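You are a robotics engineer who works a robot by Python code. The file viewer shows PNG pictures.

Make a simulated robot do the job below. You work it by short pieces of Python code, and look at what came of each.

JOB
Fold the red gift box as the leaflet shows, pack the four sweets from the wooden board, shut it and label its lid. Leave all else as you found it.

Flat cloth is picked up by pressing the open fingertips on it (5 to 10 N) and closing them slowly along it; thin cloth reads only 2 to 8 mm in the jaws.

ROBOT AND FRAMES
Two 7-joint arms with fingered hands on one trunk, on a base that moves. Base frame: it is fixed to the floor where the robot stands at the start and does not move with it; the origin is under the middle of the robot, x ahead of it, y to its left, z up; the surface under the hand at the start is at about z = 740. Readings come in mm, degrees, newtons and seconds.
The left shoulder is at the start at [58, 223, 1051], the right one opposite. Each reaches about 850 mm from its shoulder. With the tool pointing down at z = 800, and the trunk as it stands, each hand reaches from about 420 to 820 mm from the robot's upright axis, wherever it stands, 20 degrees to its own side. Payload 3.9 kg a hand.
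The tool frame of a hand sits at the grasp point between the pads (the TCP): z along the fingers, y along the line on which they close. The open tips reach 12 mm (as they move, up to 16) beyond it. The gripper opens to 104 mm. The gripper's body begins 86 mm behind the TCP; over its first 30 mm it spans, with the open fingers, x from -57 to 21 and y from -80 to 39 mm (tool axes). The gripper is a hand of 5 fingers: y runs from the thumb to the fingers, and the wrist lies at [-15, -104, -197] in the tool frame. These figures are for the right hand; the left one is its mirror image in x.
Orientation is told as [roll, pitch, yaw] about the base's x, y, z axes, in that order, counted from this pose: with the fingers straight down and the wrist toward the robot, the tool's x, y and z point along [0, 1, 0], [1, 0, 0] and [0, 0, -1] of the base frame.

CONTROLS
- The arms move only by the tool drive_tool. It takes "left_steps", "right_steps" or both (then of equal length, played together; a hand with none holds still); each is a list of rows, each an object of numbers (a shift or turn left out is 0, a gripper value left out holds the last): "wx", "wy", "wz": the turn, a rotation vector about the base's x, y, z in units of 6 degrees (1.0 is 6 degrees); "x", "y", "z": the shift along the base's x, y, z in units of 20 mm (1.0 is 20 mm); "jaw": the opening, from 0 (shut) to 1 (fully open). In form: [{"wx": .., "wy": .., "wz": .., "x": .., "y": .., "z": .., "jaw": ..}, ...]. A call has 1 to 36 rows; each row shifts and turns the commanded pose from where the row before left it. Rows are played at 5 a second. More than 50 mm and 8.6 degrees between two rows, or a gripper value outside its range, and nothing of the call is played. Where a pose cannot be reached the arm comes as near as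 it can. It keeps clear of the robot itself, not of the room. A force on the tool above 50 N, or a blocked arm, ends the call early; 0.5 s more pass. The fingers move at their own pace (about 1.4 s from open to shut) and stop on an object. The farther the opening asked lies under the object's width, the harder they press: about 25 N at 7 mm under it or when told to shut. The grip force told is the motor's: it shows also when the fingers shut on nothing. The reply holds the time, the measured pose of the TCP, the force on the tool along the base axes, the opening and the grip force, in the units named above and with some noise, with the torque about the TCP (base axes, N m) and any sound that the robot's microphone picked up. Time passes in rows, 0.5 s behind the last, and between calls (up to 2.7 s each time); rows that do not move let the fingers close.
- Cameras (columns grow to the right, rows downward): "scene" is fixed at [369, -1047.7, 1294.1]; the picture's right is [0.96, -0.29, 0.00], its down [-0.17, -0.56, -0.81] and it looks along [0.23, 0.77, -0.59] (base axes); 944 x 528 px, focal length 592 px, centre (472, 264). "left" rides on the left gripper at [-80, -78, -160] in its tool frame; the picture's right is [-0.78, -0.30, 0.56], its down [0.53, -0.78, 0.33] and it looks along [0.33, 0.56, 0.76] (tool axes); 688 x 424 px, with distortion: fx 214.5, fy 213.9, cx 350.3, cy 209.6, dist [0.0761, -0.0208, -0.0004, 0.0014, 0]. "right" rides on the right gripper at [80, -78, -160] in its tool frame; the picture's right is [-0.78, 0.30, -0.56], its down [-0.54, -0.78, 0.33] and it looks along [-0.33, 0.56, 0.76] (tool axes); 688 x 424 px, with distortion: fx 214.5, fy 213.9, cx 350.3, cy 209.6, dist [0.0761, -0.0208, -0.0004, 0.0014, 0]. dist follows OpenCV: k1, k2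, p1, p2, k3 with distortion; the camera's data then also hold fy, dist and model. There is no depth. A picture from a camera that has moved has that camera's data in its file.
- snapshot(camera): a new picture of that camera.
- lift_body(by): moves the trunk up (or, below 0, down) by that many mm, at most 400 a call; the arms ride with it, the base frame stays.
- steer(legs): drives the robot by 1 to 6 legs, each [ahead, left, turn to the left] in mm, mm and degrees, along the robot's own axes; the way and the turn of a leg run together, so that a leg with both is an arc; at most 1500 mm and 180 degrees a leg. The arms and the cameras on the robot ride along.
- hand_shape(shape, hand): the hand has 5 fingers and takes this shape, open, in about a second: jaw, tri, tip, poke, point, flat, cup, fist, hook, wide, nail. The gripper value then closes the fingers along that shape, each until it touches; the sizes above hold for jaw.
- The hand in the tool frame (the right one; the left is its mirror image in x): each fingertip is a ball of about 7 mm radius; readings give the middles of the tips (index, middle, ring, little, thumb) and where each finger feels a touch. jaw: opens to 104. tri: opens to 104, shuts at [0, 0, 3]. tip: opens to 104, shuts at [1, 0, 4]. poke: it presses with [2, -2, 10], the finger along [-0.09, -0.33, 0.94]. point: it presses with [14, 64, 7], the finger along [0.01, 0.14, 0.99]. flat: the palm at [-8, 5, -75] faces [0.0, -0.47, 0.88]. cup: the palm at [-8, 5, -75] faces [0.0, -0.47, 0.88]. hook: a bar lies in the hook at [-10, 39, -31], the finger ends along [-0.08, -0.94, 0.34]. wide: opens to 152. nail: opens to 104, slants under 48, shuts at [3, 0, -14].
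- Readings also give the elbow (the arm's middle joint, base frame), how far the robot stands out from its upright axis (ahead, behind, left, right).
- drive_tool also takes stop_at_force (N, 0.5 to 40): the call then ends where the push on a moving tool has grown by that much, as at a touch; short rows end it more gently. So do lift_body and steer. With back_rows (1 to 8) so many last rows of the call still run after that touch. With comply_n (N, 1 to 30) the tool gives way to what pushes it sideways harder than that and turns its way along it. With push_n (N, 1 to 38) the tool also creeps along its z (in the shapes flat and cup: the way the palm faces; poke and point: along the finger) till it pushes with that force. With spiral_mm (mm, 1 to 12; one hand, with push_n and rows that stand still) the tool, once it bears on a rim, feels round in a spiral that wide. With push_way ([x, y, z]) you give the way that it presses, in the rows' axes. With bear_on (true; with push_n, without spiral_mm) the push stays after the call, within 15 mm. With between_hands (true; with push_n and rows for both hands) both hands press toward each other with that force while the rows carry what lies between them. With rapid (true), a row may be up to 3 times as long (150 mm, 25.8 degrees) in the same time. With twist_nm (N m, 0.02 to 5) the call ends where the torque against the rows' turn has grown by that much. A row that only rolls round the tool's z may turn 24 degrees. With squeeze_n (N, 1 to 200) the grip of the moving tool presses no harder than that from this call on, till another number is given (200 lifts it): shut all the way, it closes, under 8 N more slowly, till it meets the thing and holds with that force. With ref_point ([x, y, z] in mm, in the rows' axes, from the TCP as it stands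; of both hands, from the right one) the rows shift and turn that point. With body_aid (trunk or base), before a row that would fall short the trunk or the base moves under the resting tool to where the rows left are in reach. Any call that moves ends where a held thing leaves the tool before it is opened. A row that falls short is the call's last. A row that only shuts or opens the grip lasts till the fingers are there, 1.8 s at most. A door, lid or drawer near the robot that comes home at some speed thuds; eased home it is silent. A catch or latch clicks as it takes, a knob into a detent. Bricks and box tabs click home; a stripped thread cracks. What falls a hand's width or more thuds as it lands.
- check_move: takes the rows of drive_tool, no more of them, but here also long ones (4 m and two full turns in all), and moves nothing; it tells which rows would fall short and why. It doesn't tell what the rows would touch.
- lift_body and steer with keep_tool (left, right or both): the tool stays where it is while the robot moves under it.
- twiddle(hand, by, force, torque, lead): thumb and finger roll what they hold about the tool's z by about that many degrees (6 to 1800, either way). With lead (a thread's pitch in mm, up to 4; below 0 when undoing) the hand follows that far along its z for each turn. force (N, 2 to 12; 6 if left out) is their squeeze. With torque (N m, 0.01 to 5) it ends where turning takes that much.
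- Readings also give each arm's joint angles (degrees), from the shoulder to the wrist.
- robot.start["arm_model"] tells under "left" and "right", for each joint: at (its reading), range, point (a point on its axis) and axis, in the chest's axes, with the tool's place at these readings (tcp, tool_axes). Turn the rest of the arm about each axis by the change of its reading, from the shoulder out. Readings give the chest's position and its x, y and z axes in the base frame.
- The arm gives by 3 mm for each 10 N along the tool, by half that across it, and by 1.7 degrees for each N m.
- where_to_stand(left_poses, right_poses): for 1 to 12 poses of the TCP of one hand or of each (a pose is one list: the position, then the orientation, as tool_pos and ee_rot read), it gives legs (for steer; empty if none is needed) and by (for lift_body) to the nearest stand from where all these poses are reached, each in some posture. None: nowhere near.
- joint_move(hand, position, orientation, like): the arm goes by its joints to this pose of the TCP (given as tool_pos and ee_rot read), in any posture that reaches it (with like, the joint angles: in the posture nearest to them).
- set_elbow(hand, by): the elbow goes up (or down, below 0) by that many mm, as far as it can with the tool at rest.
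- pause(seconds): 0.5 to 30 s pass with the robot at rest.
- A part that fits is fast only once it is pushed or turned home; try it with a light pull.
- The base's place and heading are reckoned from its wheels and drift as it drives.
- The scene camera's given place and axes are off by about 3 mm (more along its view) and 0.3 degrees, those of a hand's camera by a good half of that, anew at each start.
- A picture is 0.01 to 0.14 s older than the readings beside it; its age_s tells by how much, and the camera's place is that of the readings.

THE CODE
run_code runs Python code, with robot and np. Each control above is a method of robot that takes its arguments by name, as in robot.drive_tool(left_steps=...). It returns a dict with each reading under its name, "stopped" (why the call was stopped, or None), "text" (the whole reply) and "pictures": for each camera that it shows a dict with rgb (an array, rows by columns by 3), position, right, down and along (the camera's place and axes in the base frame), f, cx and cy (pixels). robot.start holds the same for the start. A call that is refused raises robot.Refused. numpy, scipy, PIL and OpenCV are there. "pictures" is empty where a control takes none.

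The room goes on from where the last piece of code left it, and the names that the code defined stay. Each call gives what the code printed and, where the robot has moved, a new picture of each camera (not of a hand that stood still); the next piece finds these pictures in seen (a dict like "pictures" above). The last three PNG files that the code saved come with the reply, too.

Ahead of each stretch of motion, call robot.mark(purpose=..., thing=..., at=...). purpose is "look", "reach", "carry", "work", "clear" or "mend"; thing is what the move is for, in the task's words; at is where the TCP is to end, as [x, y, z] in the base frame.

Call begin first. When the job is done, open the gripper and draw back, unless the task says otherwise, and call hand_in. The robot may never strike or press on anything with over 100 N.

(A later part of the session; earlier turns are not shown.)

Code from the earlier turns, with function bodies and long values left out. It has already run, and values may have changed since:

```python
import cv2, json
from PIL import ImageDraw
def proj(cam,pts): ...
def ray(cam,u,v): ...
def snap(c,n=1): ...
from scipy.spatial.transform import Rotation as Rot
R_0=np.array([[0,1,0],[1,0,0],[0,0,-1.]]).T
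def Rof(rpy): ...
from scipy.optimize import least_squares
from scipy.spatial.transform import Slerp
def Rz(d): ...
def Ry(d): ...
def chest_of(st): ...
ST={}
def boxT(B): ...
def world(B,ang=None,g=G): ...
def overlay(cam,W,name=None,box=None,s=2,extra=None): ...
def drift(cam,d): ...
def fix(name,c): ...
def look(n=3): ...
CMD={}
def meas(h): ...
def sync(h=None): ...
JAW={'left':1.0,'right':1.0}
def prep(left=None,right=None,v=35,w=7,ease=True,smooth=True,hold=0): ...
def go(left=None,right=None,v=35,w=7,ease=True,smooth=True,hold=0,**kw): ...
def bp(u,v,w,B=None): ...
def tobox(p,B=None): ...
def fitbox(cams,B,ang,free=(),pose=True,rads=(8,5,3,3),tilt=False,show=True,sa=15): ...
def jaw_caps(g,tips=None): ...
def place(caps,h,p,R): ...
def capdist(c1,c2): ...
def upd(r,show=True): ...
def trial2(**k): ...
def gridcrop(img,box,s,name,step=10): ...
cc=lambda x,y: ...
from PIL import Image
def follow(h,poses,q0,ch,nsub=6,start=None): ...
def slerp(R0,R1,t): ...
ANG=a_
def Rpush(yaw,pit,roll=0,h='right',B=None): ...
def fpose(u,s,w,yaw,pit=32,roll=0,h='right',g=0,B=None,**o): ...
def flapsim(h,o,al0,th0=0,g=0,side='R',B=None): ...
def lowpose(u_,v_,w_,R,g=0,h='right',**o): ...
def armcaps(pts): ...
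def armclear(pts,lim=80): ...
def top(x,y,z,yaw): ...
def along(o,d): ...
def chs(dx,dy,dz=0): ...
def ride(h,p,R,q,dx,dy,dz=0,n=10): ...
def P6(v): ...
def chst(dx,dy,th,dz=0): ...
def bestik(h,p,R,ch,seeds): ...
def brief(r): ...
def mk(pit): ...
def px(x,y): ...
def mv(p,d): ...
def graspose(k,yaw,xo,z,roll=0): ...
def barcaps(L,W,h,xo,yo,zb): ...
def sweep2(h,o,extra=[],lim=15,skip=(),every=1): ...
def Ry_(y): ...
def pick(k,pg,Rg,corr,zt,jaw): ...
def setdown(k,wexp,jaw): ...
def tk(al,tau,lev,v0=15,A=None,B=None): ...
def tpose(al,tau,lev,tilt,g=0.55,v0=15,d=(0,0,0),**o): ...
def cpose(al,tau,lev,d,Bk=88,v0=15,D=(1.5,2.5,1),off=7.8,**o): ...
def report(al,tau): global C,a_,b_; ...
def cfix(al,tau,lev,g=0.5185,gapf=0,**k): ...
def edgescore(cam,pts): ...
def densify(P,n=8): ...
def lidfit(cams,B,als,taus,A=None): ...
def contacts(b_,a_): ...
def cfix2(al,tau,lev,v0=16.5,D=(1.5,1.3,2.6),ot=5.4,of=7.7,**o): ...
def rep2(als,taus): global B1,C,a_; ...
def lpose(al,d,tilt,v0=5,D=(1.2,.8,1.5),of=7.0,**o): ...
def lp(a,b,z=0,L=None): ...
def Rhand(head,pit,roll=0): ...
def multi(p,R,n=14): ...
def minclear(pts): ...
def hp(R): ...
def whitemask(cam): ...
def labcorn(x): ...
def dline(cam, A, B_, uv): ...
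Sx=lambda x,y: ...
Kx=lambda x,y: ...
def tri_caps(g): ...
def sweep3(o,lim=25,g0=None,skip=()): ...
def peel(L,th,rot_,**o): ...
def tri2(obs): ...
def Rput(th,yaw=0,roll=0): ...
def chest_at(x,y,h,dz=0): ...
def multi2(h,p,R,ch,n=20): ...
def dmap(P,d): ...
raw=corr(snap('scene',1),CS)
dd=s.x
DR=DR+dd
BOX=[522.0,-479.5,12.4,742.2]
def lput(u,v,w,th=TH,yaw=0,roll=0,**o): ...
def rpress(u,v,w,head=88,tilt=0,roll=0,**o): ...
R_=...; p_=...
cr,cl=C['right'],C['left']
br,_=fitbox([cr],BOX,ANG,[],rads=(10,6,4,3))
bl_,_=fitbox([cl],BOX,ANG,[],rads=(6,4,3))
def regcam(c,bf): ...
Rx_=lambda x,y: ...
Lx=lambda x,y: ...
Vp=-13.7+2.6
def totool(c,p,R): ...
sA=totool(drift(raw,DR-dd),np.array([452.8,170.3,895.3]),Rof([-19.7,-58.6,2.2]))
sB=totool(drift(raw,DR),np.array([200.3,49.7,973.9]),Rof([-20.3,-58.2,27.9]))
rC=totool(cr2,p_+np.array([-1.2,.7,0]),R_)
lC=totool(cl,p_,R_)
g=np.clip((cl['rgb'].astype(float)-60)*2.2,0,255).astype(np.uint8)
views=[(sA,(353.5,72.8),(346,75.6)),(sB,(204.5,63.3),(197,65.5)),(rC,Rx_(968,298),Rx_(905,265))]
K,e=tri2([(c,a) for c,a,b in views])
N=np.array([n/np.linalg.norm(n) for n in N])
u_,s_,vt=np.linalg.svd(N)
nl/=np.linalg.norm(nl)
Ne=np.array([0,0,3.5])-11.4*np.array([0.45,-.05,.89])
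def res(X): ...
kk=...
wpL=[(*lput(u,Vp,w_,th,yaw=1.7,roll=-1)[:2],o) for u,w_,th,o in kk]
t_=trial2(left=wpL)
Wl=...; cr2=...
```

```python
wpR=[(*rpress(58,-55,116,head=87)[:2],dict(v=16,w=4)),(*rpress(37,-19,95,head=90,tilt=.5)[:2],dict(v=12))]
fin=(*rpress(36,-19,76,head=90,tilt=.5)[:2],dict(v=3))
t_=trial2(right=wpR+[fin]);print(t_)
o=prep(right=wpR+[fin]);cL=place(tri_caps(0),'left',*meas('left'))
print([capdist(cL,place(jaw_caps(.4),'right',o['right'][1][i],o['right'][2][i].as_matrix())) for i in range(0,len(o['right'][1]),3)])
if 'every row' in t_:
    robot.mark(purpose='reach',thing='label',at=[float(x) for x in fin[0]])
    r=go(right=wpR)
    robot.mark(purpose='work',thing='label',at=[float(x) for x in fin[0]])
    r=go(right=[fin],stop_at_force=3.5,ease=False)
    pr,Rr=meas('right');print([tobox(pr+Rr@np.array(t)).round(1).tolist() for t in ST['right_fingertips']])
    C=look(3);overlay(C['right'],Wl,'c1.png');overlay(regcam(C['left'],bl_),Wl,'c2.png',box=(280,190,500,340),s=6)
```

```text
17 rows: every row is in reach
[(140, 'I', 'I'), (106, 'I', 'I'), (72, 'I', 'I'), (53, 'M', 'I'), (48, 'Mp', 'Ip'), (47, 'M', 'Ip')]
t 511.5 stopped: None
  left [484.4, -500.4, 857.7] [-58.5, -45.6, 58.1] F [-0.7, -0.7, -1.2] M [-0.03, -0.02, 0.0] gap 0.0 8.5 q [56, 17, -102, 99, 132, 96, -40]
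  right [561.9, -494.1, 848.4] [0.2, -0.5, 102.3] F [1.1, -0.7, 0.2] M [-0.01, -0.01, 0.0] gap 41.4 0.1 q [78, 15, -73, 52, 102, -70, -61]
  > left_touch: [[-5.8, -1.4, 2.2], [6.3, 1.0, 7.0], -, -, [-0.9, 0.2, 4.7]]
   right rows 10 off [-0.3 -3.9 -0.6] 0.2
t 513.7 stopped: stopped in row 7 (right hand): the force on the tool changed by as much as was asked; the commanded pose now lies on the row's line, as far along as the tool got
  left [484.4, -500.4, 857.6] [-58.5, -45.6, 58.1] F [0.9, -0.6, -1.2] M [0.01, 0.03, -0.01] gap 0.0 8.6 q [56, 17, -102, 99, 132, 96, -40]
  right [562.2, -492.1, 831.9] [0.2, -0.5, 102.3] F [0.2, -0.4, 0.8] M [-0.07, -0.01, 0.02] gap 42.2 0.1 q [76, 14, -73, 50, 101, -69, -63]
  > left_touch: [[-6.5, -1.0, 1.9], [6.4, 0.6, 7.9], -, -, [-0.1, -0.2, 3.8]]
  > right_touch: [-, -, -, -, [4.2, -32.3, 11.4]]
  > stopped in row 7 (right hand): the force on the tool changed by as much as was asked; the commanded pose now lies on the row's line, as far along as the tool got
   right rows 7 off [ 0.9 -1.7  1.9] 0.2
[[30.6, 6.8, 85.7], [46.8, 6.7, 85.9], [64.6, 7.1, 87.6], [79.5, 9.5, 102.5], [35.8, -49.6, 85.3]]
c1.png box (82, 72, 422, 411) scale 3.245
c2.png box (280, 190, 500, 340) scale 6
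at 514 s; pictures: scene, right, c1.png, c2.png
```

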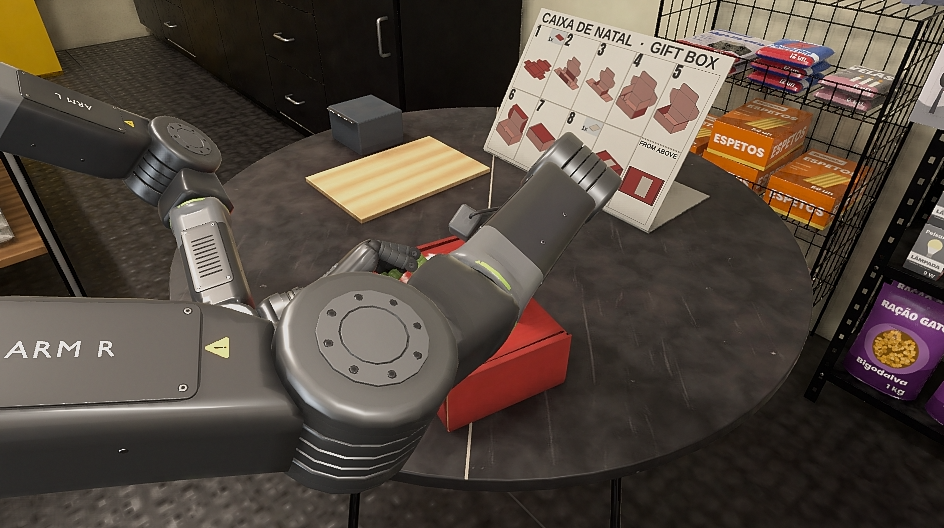

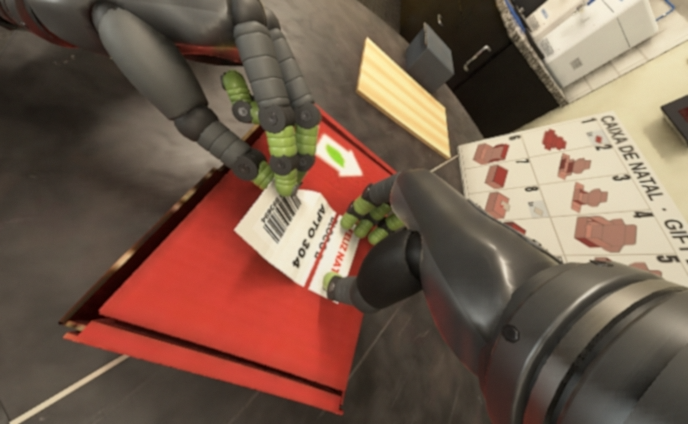

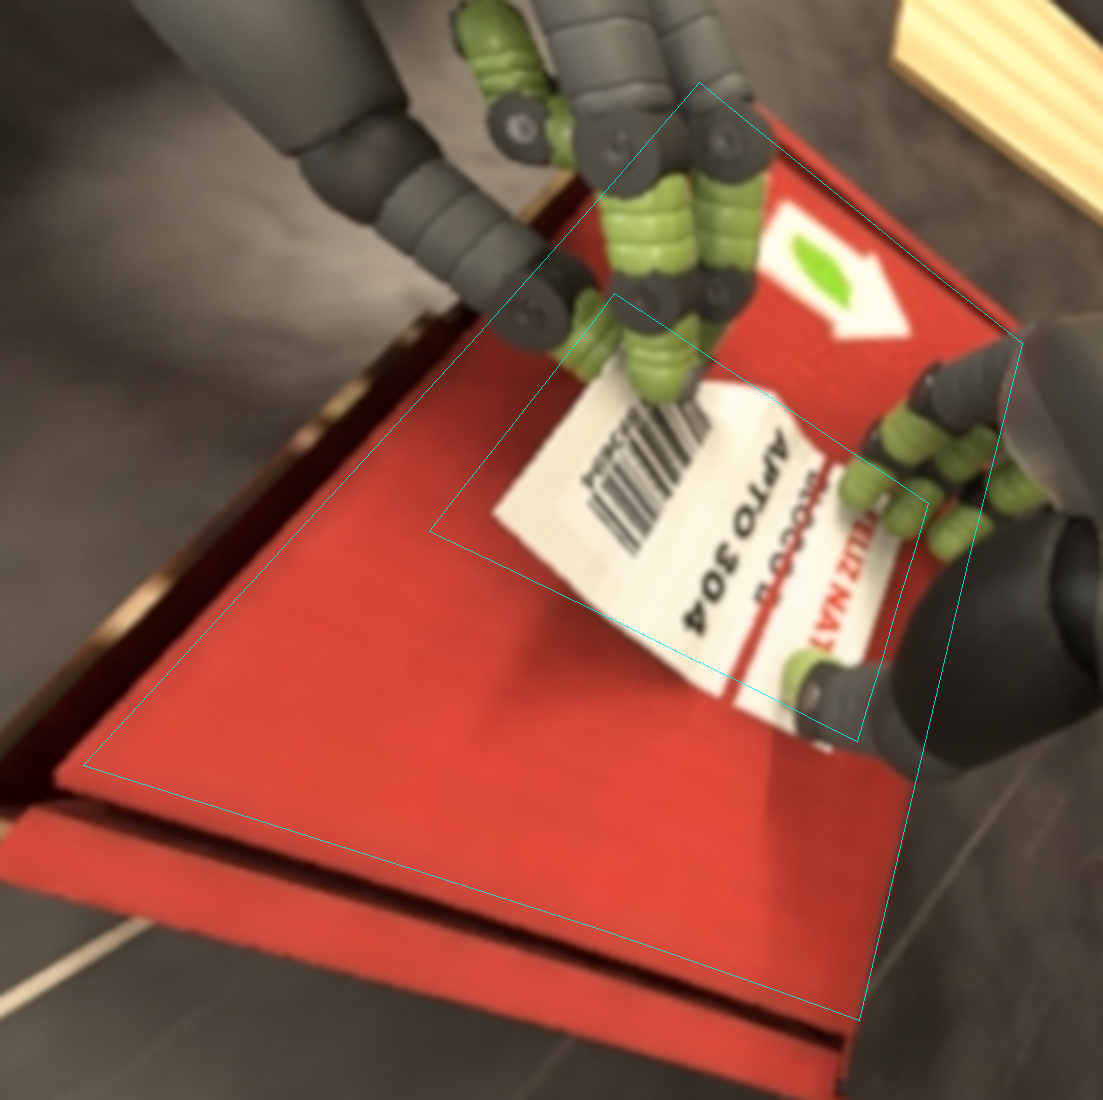

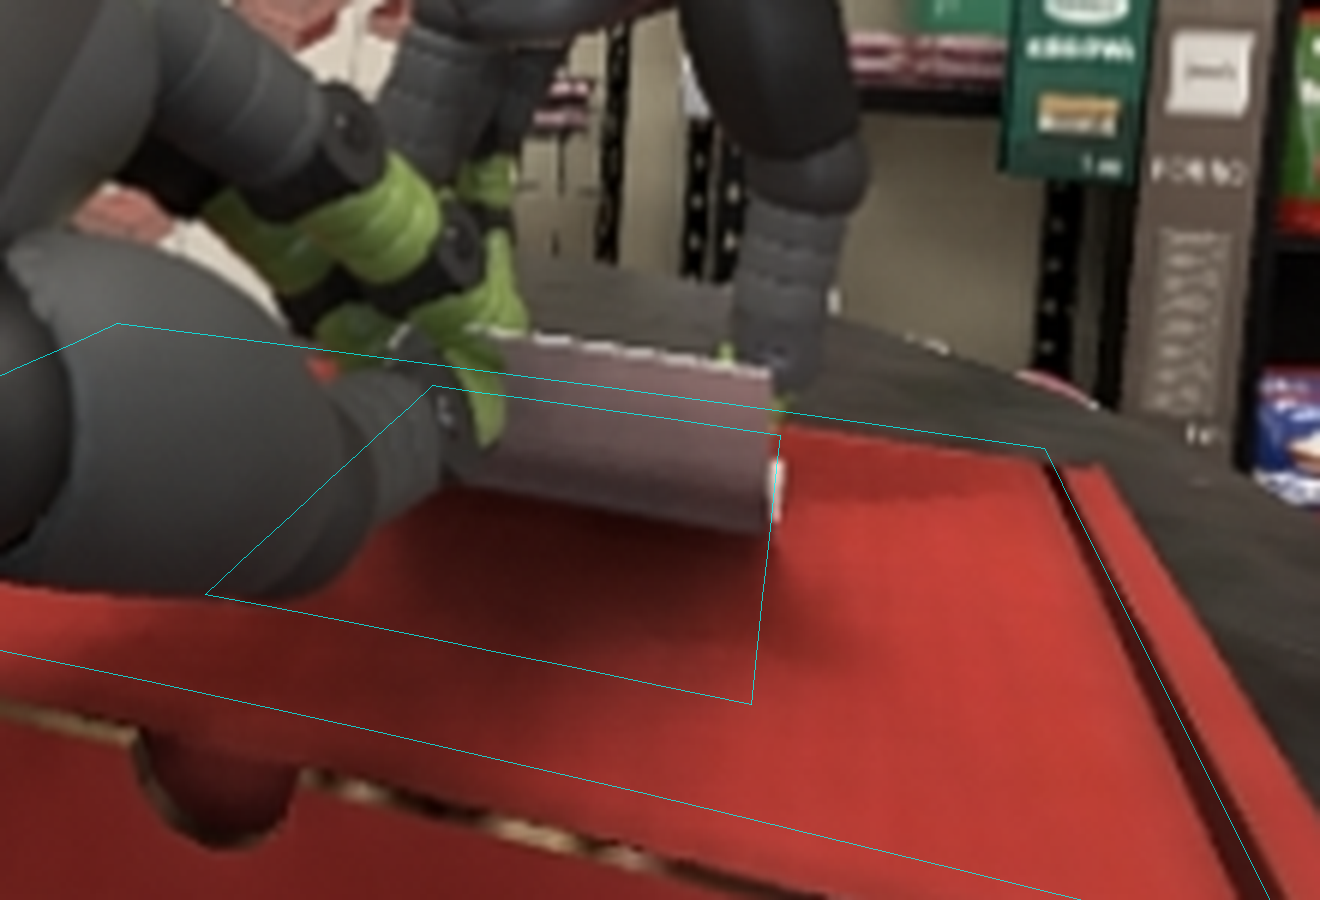

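```python
p0,R0_=CMD['left'];U=Rz(BOX[2])@np.array([1,0,0.]);V=Rz(BOX[2])@np.array([0,1,0.]);Z=np.array([0,0,1.])
Rend=Rhand(-18,32,0);sl=Slerp([0,1],Rot.from_matrix([R0_,Rend]))
wpL=[(p0+Z*1.5,R0_,dict(n=3,jaw=.16)),(p0-28*U+2*V+3*Z,R0_,dict(v=9)),(p0-65*U+30*V+28*Z,sl(.35).as_matrix(),dict(v=18,jaw=.3)),(p0-85*U+130*V+80*Z,Rend,dict(v=30,w=7,jaw=.6))]
pr0,Rr0=CMD['right'];wpR=[(pr0-2.2*Z,Rr0,dict(n=1)),(pr0-2.2*Z,Rr0,dict(n=12))]
t_=trial2(left=wpL,right=wpR);print(t_)
o=prep(left=wpL,right=wpR);sweep3(o,22,0);print([round(x.get('z',0)*20,1) for x in o['right'][0]],[x.get('jaw') for x in o['left'][0]])
for q,wv,pts in follow('left',[(w_[0],w_[1]) for w_ in wpL],np.array(ST['left_joint angles']),chest_of(ST)): print(q.round().astype(int),round(wv,1),pts[3].round(),armclear(pts))
```

```text
15 rows: every row is in reach
0 [485, -498, 856] 0 {'F': (14, 'Tb'), 'lid': (20, 'T'), 'tuck': (20, 'T')}
1 [485, -498, 856] 0.03 {'F': (14, 'Tb'), 'lid': (19, 'T'), 'tuck': (20, 'T')}
2 [485, -498, 856] 0.08 {'F': (14, 'Tb'), 'lid': (18, 'T'), 'tuck': (19, 'T')}
3 [484, -498, 857] 0.13 {'F': (14, 'Tb'), 'lid': (16, 'T'), 'tuck': (18, 'T')}
4 [481, -498, 857] 0.17 {'F': (16, 'Tb'), 'lid': (15, 'T'), 'tuck': (18, 'T')}
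5 [473, -499, 858] 0.19 {'F': (16, 'T'), 'lid': (15, 'T'), 'tuck': (17, 'T')}
6 [465, -501, 858] 0.21 {'F': (15, 'T'), 'lid': (15, 'T'), 'tuck': (16, 'T')}
7 [455, -500, 861] 0.23 {'F': (16, 'T'), 'lid': (17, 'T'), 'tuck': (17, 'T')}
8 [442, -495, 868] 0.26 {'F': (20, 'T')}
[-1.1, -0.9, -0.2, 0.0, 0.0, 0.0, 0.0, 0.0, 0.0, 0.0, 0.0, 0.0, 0.0, 0.0, -0.0] [0.02546, 0.07639, 0.12731, 0.16791, 0.19, 0.21209, 0.23418, 0.25627, 0.27836, 0.30136, 0.36772, 0.43409, 0.50045, 0.56682, 0.6]
[ 38  18 -82  99 118  81 -49] 0.1 [ 129. -251.  875.] {'table': (58, 'fore')}
[ 28  17 -74 103 110  76 -54] 0.0 [  84. -263.  847.] {'table': (59, 'fore')}
[ 25  30 -72 118 111  65 -67] 0.0 [  45. -202.  863.] {}
[ 34  65 -69 135 121  40 -72] 0.1 [ -12.  -67. 1005.] {}
at 514 s; pictures: scene
```

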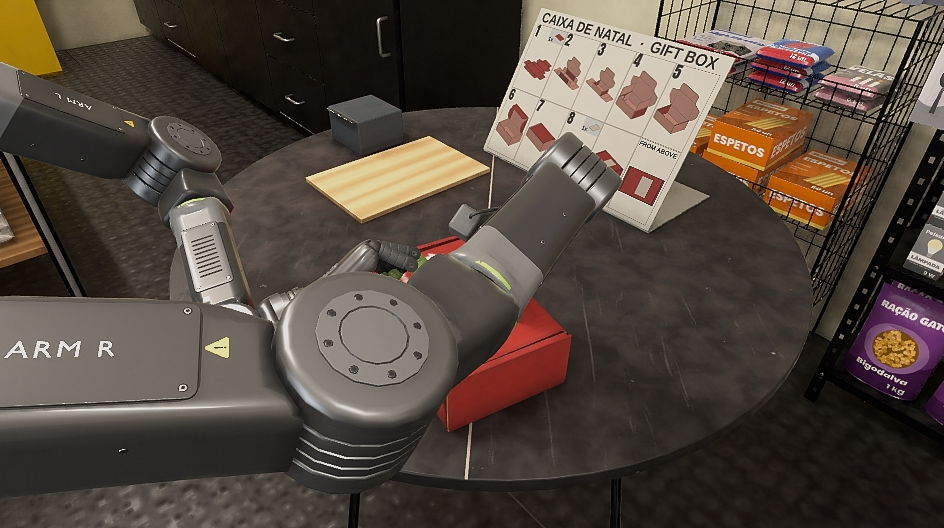

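```python
def gorows(o,**kw):
    r=upd(robot.drive_tool(**{h+'_steps':o[h][0] for h in o},**kw))
    for h in o:
        js=[x['jaw'] for x in o[h][0] if 'jaw' in x]
        if js: JAW[h]=js[-1]
        CMD[h]=(o[h][1][-1],o[h][2][-1].as_matrix());p,R=meas(h)
        if r['stopped'] or 'push_n' in kw or np.linalg.norm(p-CMD[h][0])>6: sync(h)
    return r
wpL1=[(p0+Z*1.5,R0_,dict(n=3)),(p0-42*U+4*V+4*Z,R0_,dict(v=9))]
o=prep(left=wpL1,right=[(pr0-2.2*Z,Rr0,dict(n=1)),(pr0-2.2*Z,Rr0,dict(n=6.5))])
o['left'][0][1]['jaw']=0.2
print(len(o['left'][0]),len(o['right'][0]))
robot.mark(purpose='clear',thing='label',at=[float(x) for x in wpL1[-1][0]])
r=gorows(o)
C=look(3);overlay(C['right'],Wl,'c1.png');overlay(regcam(C['left'],bl_),Wl,'c2.png',box=(280,190,500,340),s=6)
```

```text
9 9
t 518.4 stopped: None
  left [443.6, -506.8, 864.0] [-58.7, -45.7, 58.2] F [0.5, 0.3, 0.3] M [0.0, 0.0, 0.04] gap 22.9 0.0 q [51, 18, -101, 106, 126, 99, -45]
  right [562.0, -492.1, 832.0] [0.2, -0.5, 102.3] F [0.7, 0.5, 3.8] M [-0.07, -0.03, 0.01] gap 42.3 0.1 q [76, 14, -73, 50, 101, -69, -63]
  > right_touch: [-, [-14.2, 26.9, 11.6], -, -, [4.1, -33.2, 12.1]]
c1.png box (83, 72, 422, 411) scale 3.245
c2.png box (280, 190, 500, 340) scale 6
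at 518 s; pictures: scene, left, c1.png, c2.png
```

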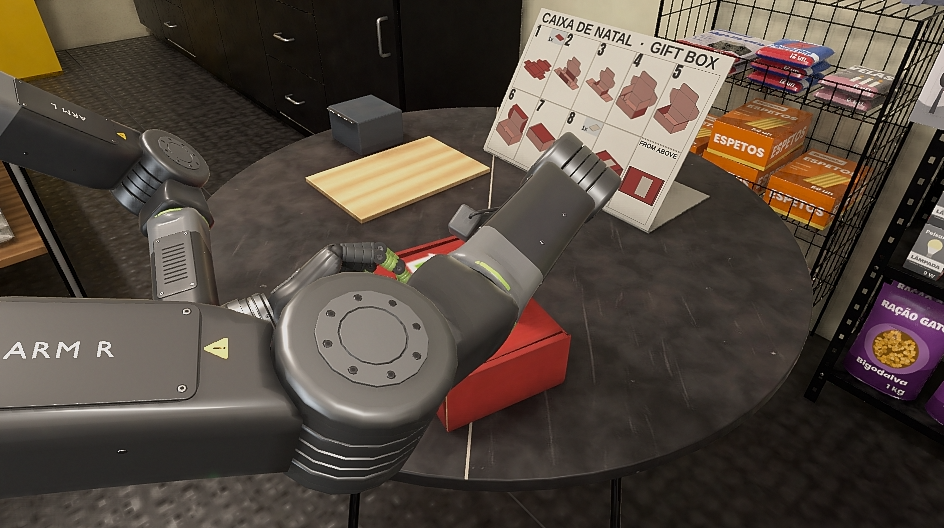

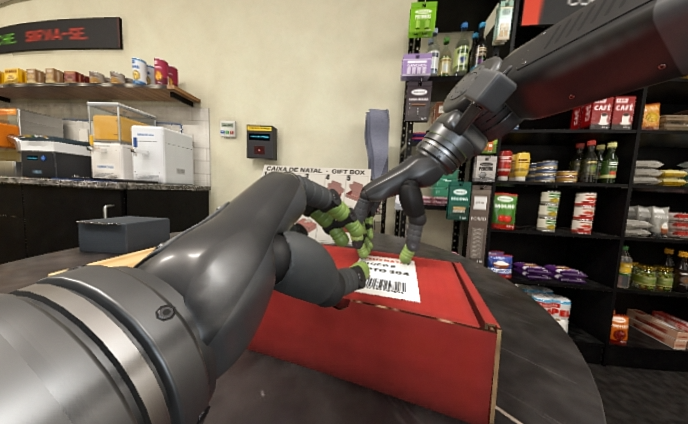

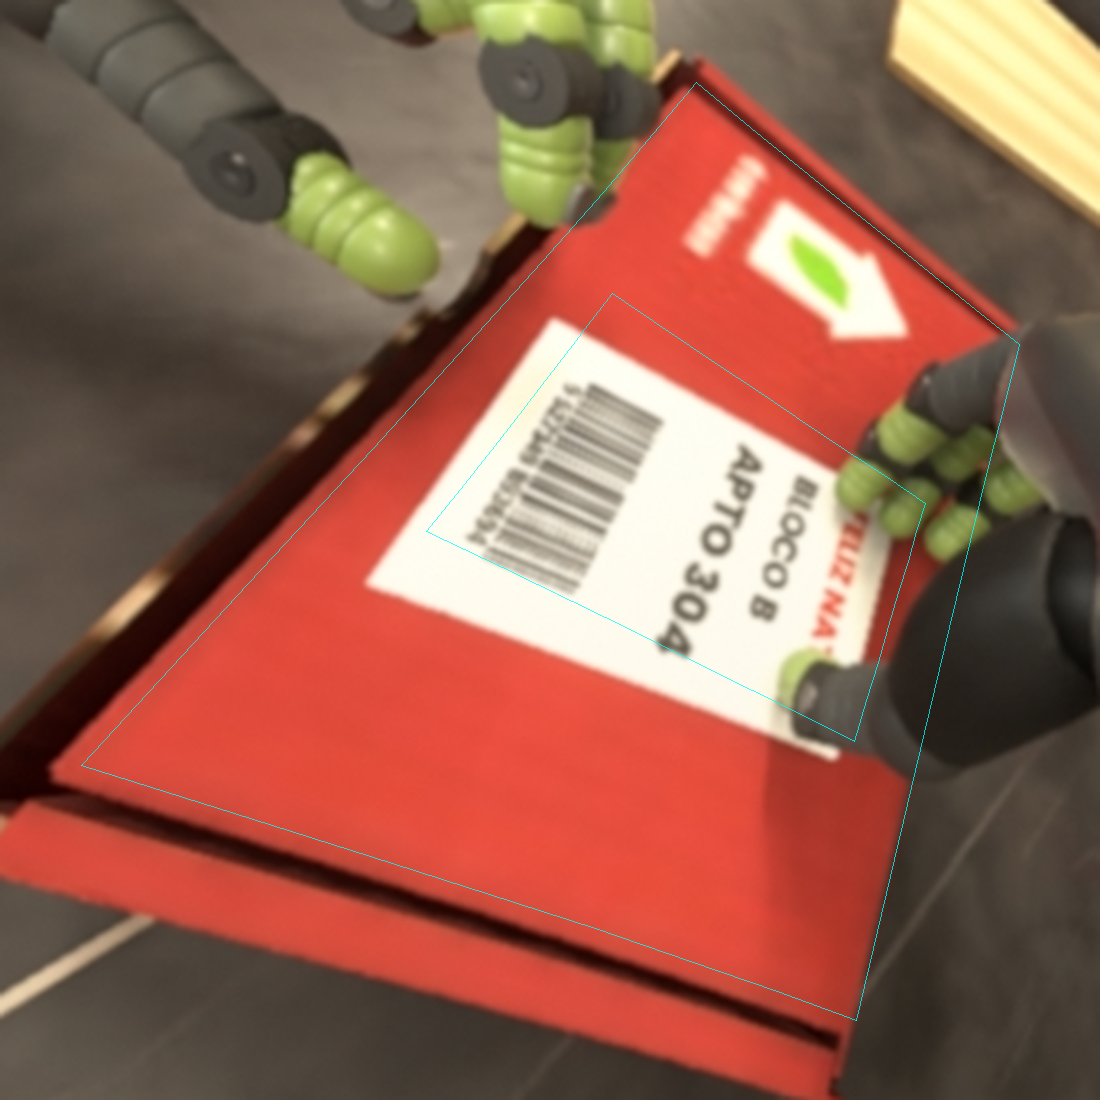

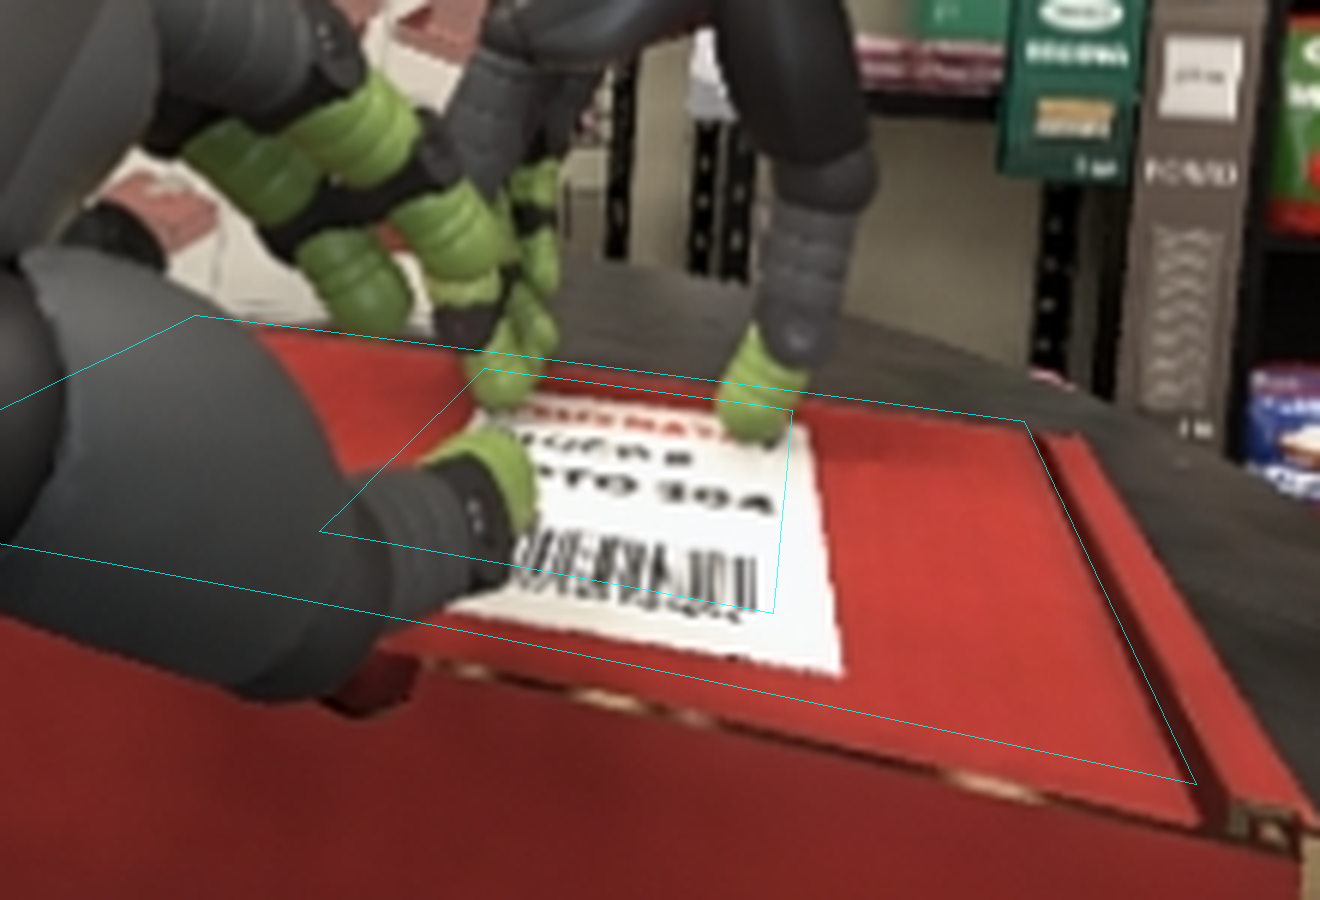

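```python
cr=fix('right',snap('right',8));cl=fix('left',snap('left',8))
br,_=fitbox([cr],BOX,ANG,[],rads=(10,6,4,3));bl2,_=fitbox([cl],BOX,ANG,[],rads=(8,6,4,3))
def rectify(cam,name,B=None,w0=None,al=-0.8,s=4.5):
    us=np.arange(100,-100,-1/s);vs=np.arange(135,-135,-1/s);UU,VV=np.meshgrid(us,vs,indexing='ij')
    WW=79.8+(79.3-UU)*np.tan(np.radians(al));Rb,t=boxT(B or BOX);P_=np.stack([UU,VV,WW],-1).reshape(-1,3)@Rb.T+t
    uv=np.nan_to_num(proj(cam,P_),nan=-10).reshape(*UU.shape,2).astype(np.float32)
    im=Image.fromarray(cv2.remap(cam['rgb'],uv[...,0]-.5,uv[...,1]-.5,cv2.INTER_CUBIC));d=ImageDraw.Draw(im,'RGBA');f=lambda u,v:((135-v)*s,(100-u)*s)
    d.polygon([f(-56.5,-59.5),f(57.5,-59.5),f(57.5,17.5),f(-56.5,17.5)],outline=(0,255,255,200));d.polygon([f(-75,-112.5),f(79.3,-112.5),f(79.3,112.5),f(-75,112.5)],outline=(255,255,0,200))
    for v in range(-120,121,20): d.text((f(0,v)[0]-5,2),str(v),fill='yellow')
    for u in range(-80,81,20): d.text((2,f(u,0)[1]-5),str(u),fill='yellow')
    im.save(name);return np.array(im)
_=rectify(cr,'c1.png',br);_=rectify(cl,'c2.png',bl2)
```

```text
fit [ 522.1 -483.9   12.3  742.2    0.     0. ] {} n [107] res 0.27
fit [ 519.7 -480.6   12.2  742.2    0.     0. ] {} n [165] res 0.21
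at 518 s; pictures: c1.png, c2.png
```

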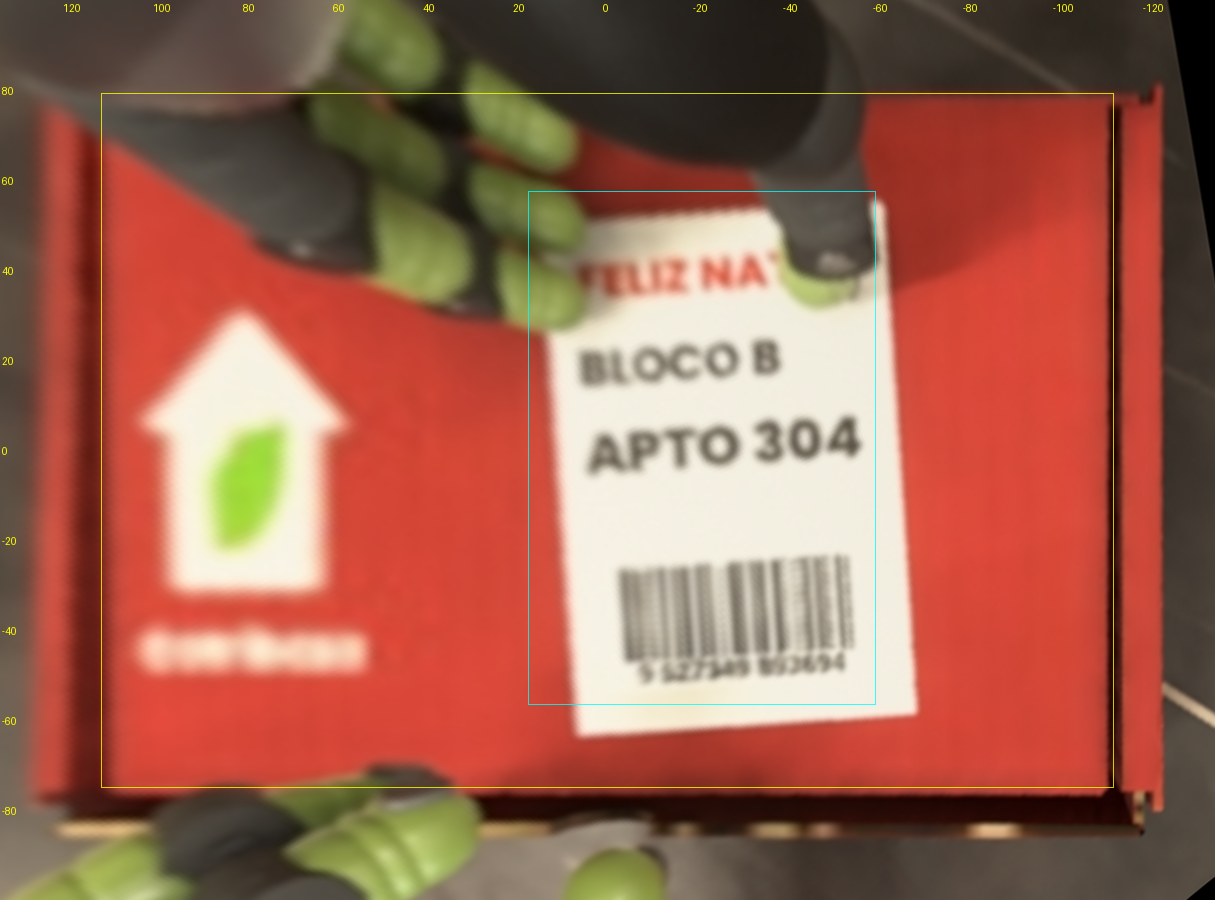

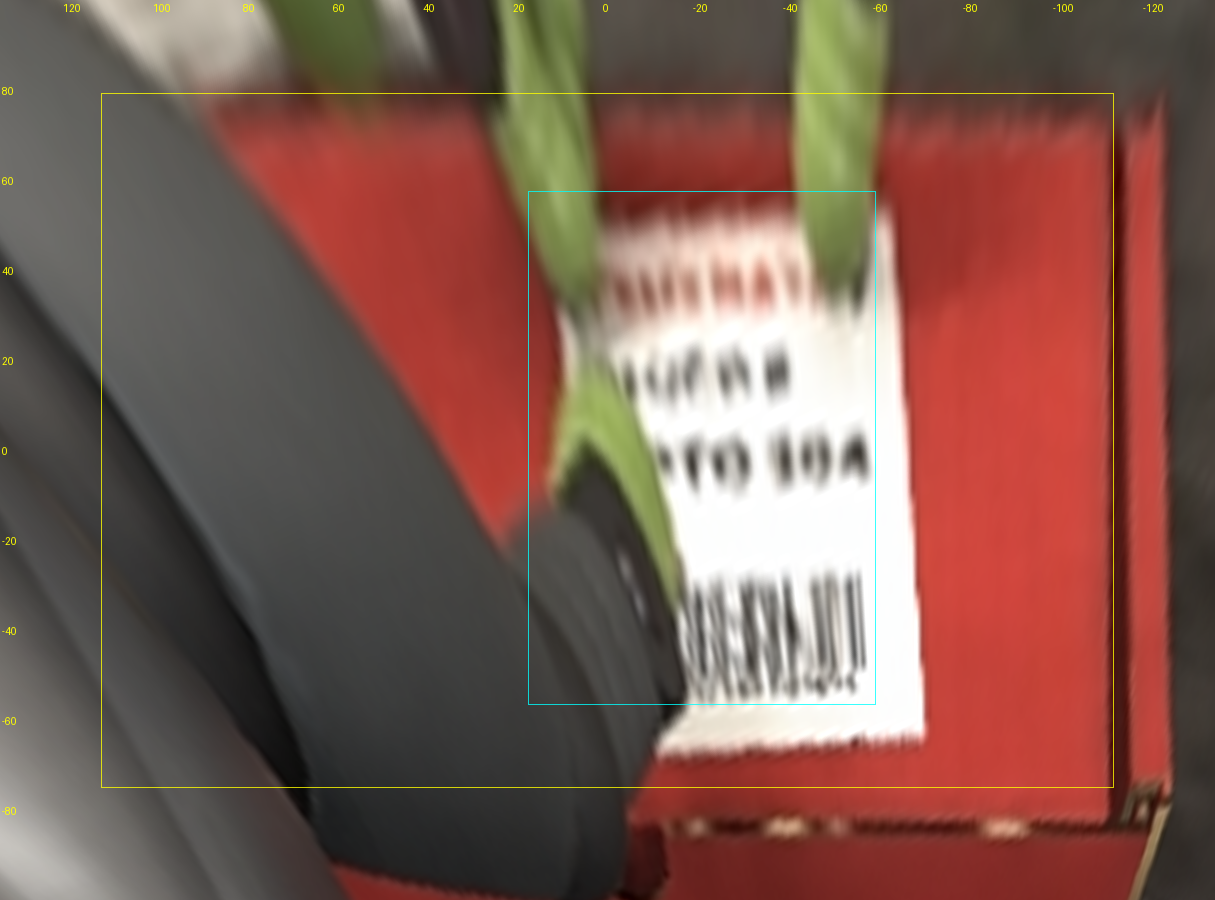

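```python
pr0,Rr0=CMD['right'];pm,Rm=meas('right');piv=pm+Rm@np.array(ST['right_fingertips'][4]);Rq=Rz(-3.7)
pr1=Rq@(pr0-piv)+piv+2*U+3.5*V
wpR=[(pr1,Rq@Rr0,dict(n=5)),(pr1,Rq@Rr0,dict(n=3))]
p1,R1=CMD['left']
wpL=[(p0-65*U+35*V+32*Z,sl(.35).as_matrix(),dict(v=18)),(p0-85*U+135*V+80*Z,Rend,dict(v=30,w=7))]
o=prep(left=wpL,right=wpR);o['left'][0][2]['jaw']=0.7
t_=robot.check_move(**{h+'_steps':o[h][0] for h in o})['text'];print(t_[:200])
if 'every row' in t_:
    robot.mark(purpose='work',thing='label',at=[float(x) for x in pr1])
    r=gorows(o)
    cr=fix('right',snap('right',8));br,_=fitbox([cr],BOX,ANG,[],rads=(10,6,4,3));_=rectify(cr,'c1.png',br)
```

```text
every row is in reach
left fingertips at the last pose, as now bent (base frame): [[383.0, -400.0, 951.0], [388.0, -382.0, 950.0], [332.0, -348.0, 962.0], [331.0, -334.0, 964.0], [367.0, -385.0, 921.0
t 520.8 stopped: None
  left [372.6, -385.2, 938.1] [0.9, -58.0, -18.8] F [0.4, 0.0, -0.4] M [0.0, 0.0, -0.01] gap 70.9 0.0 q [80, 64, -120, 136, 119, 57, -58]
  right [564.9, -489.6, 832.1] [0.2, -0.2, 98.9] F [-0.1, -2.0, 4.8] M [0.01, -0.05, -0.04] gap 41.3 0.1 q [77, 14, -73, 51, 100, -67, -59]
  > right_touch: [-, [-8.7, 25.6, 12.2], -, -, [4.1, -32.0, 12.3]]
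fit [ 520.4 -482.9   12.2  742.2    0.     0. ] {} n [132] res 0.22
at 521 s; pictures: scene, right, left, c1.png
```

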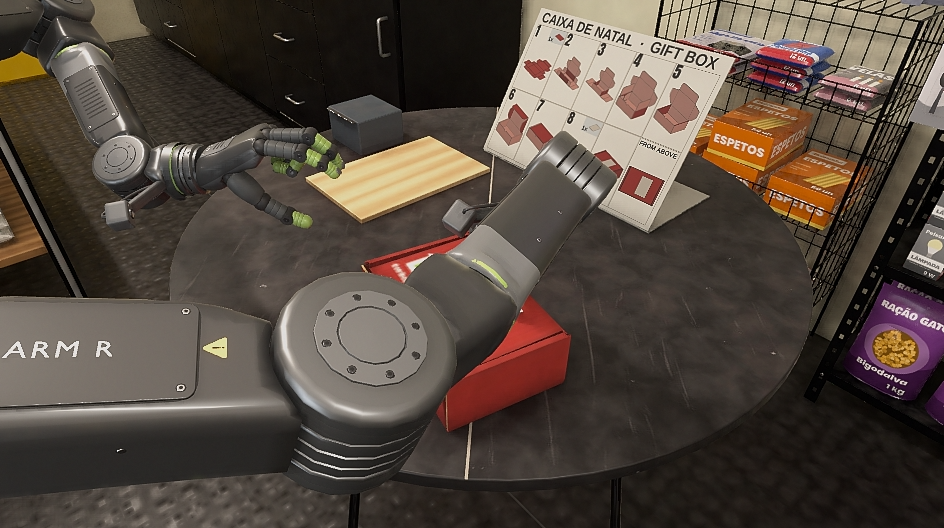

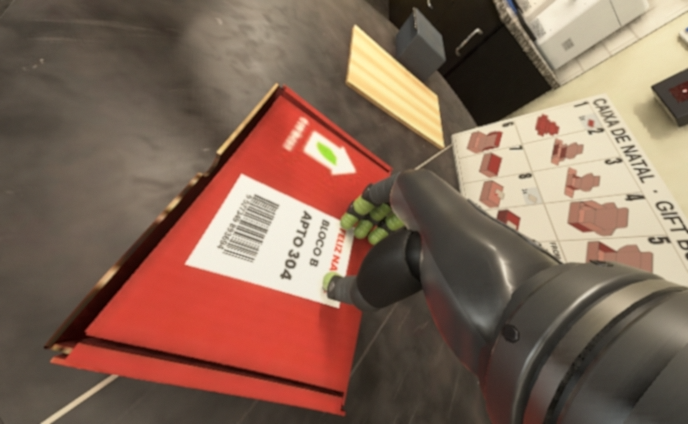

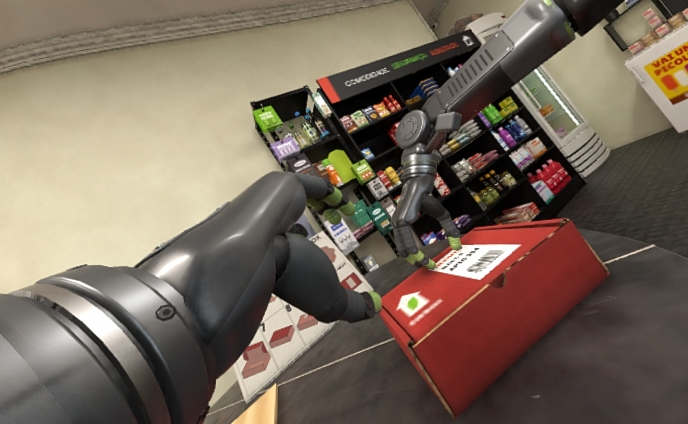

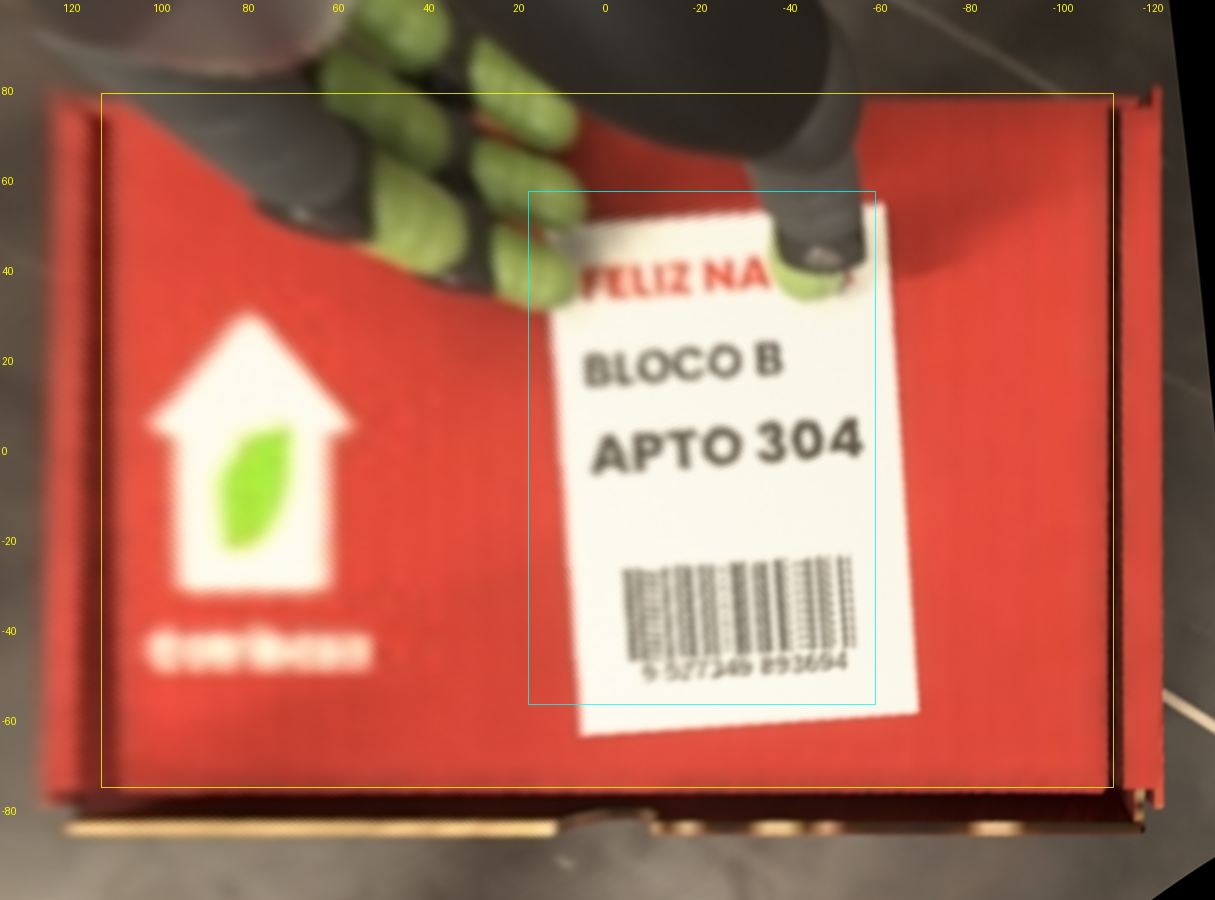

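```python
pr0,Rr0=CMD['right'];pm,Rm=meas('right');print(tobox(pm).round(1),tobox(pr0).round(1))
def rstroke(u,v,dz,head=93.7,roll=0,**o):
    R=Rz(BOX[2]+head)@Ry(-.3)@R_0@Ry(roll);p=bp(u,v,0);p[2]=pr0[2]+dz;return (p,R,o)
vline=lambda u:-28.0+(u+4)*np.tan(np.radians(3.7))
dv=tobox(pr0)[1]-tobox(pm)[1]
wpR=[rstroke(22,vline(22)+dv*.3,-.3,head=92,v=6,w=2.5),rstroke(-52,vline(-52)+dv*.3,-2.5,v=8)]
t_=trial2(right=wpR);print(t_)
o=prep(right=wpR);cL=place(tri_caps(.7),'left',*meas('left'))
print(capdist(cL,place(jaw_caps(.4),'right',o['right'][1][-1],o['right'][2][-1].as_matrix())))
if 'every row' in t_:
    robot.mark(purpose='work',thing='label',at=[float(x) for x in wpR[-1][0]])
    r=go(right=wpR,push_n=5,hold=1)
    pr,Rr=meas('right');print([tobox(pr+Rr@np.array(t)).round(1).tolist() for t in ST['right_fingertips']])
```

```text
[ 39.7 -19.1  89.1] [ 40.4 -17.6  86.7]
Traceback (most recent call last):
  File "code246", line 7, in <module>
    wpR=[rstroke(22,vline(22)+dv*.3,-.3,head=92,v=6,w=2.5),rstroke(-52,vline(-52)+dv*.3,-2.5,v=8)]
         ~~~~~~~^^^^^^^^^^^^^^^^^^^^^^^^^^^^^^^^^^^^^^^^^^
TypeError: rstroke() got multiple values for argument 'v'
at 521 s; pictures: none, as the robot has not moved
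```

```python
def rstroke(u_,v_,dz,head=93.7,roll=0,**o):
    R=Rz(BOX[2]+head)@Ry(-.3)@R_0@Ry(roll);p=bp(u_,v_,0);p[2]=pr0[2]+dz;return (p,R,o)
wpR=[rstroke(22,vline(22),-.3,head=92,v=6,w=2.5),rstroke(-52,vline(-52),-2.5,v=8)]
t_=trial2(right=wpR);print(t_)
o=prep(right=wpR);cL=place(tri_caps(.7),'left',*meas('left'))
cd=capdist(cL,place(jaw_caps(.4),'right',o['right'][1][-1],o['right'][2][-1].as_matrix()));print(cd)
if 'every row' in t_ and cd[0]>20:
    robot.mark(purpose='work',thing='label',at=[float(x) for x in wpR[-1][0]])
    r=go(right=wpR,push_n=5,hold=1)
    pr,Rr=meas('right');print([tobox(pr+Rr@np.array(t)).round(1).tolist() for t in ST['right_fingertips']])
```

```text
14 rows: every row is in reach
(118, 'I', 'palm')
t 524.1 stopped: None
  left [372.7, -385.2, 937.8] [1.0, -58.0, -18.7] F [-0.2, 0.0, -0.1] M [-0.01, 0.02, -0.03] gap 70.9 0.0 q [80, 64, -120, 136, 119, 57, -58]
  right [477.7, -521.6, 829.6] [-0.2, -0.6, 105.9] F [1.8, -0.3, 5.4] M [0.06, -0.03, -0.05] gap 42.4 0.1 q [71, 28, -73, 80, 97, -66, -50]
  > right_touch: [-, [-14.3, 27.1, 12.0], -, -, [2.9, -31.8, 12.4]]
   right rows 15 off [-0.2 -0.6  2.4] 0.4
[[-59.8, -5.5, 83.7], [-43.8, -3.4, 83.7], [-26.1, -1.8, 85.6], [-11.5, 1.4, 100.6], [-51.2, -60.3, 82.9]]
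at 524 s; pictures: scene, right
```

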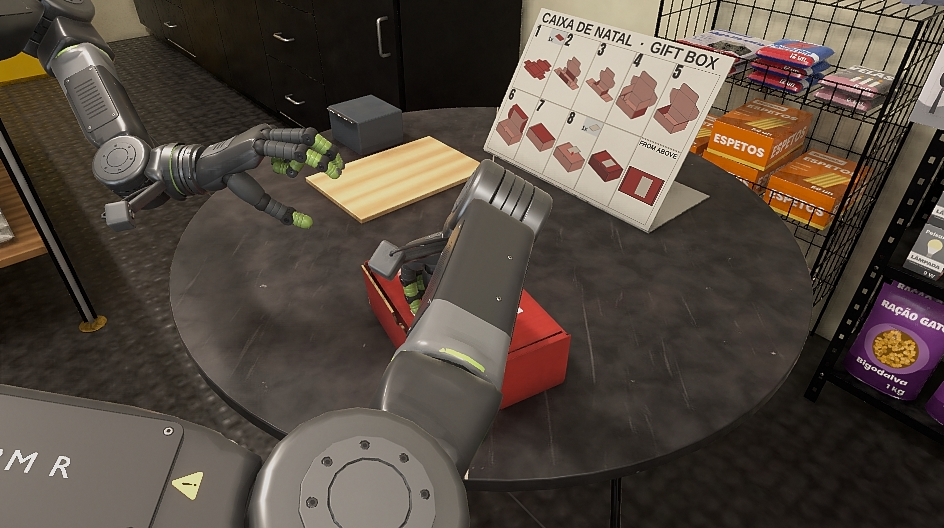

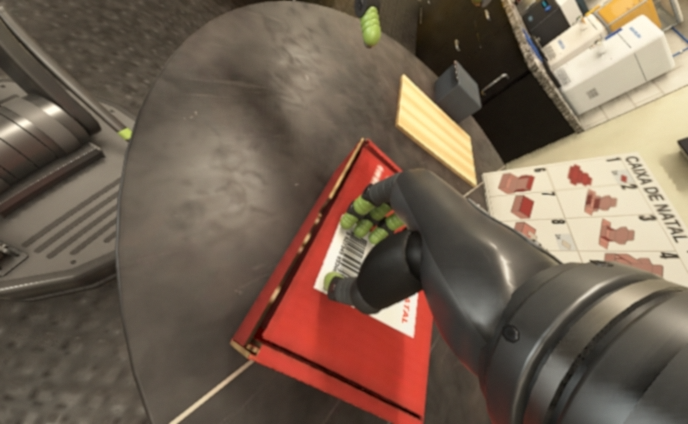

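```python
pr0,Rr0=CMD['right']   # synced to the measured pose; the robot's own aim is about 2 mm lower
o=prep(right=[(pr0+8*Z,Rr0,dict(n=1.5)),(pr0+8*Z-1*U,Rr0,dict(n=1.5)),(pr0+2.5*Z-1*U,Rr0,dict(n=1.5))]);o['right'][0][1]['jaw']=0.05
robot.mark(purpose='work',thing='label',at=[float(x) for x in pr0])
r=gorows(o);sync('right');pr0,Rr0=CMD['right']
wpR=[rstroke(-46,vline(-46),-.5,v=4),rstroke(40,vline(40),1.6,v=8)]
t_=trial2(right=wpR);print(t_)
if 'every row' in t_:
    robot.mark(purpose='work',thing='label',at=[float(x) for x in wpR[-1][0]])
    r=go(right=wpR,push_n=5,hold=1)
    pr,Rr=meas('right');print([tobox(pr+Rr@np.array(t)).round(1).tolist() for t in ST['right_fingertips']])
    cr=fix('right',snap('right',8));br,_=fitbox([cr],BOX,ANG,[],rads=(10,6,4,3));_=rectify(cr,'c1.png',br)
```

```text
t 526.4 stopped: None
  left [372.9, -385.1, 937.7] [1.0, -58.0, -18.7] F [0.4, 1.0, 0.2] M [-0.02, -0.01, 0.02] gap 70.9 0.0 q [80, 64, -120, 136, 119, 57, -58]
  right [478.9, -523.4, 830.1] [0.1, -0.4, 106.1] F [-1.4, -0.8, 0.6] M [0.01, 0.0, 0.0] gap 5.3 0.0 q [71, 28, -73, 80, 97, -66, -50]
14 rows: every row is in reach
t 529.7 stopped: None
  left [372.3, -385.1, 937.9] [1.0, -58.0, -18.7] F [0.6, -0.2, 0.1] M [-0.02, 0.02, 0.02] gap 70.9 0.1 q [80, 64, -120, 136, 119, 57, -58]
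  right [563.8, -494.3, 831.9] [-0.2, -0.2, 105.9] F [-2.3, 0.9, 4.5] M [-0.06, 0.01, -0.01] gap 6.0 0.2 q [76, 12, -69, 46, 100, -73, -68]
  > right_touch: [-, [-10.9, 6.3, 11.8], -, -, [2.6, -13.5, 11.7]]
   right rows 15 off [-2.7  1.2  0.2] 0.3
[[30.5, -13.3, 85.4], [48.1, -12.2, 84.9], [65.5, -11.3, 88.8], [79.6, -8.8, 101.3], [38.2, -33.7, 85.6]]
fit [ 521.  -482.7   12.3  742.2    0.     0. ] {} n [109] res 0.23
at 530 s; pictures: scene, right, c1.png
```

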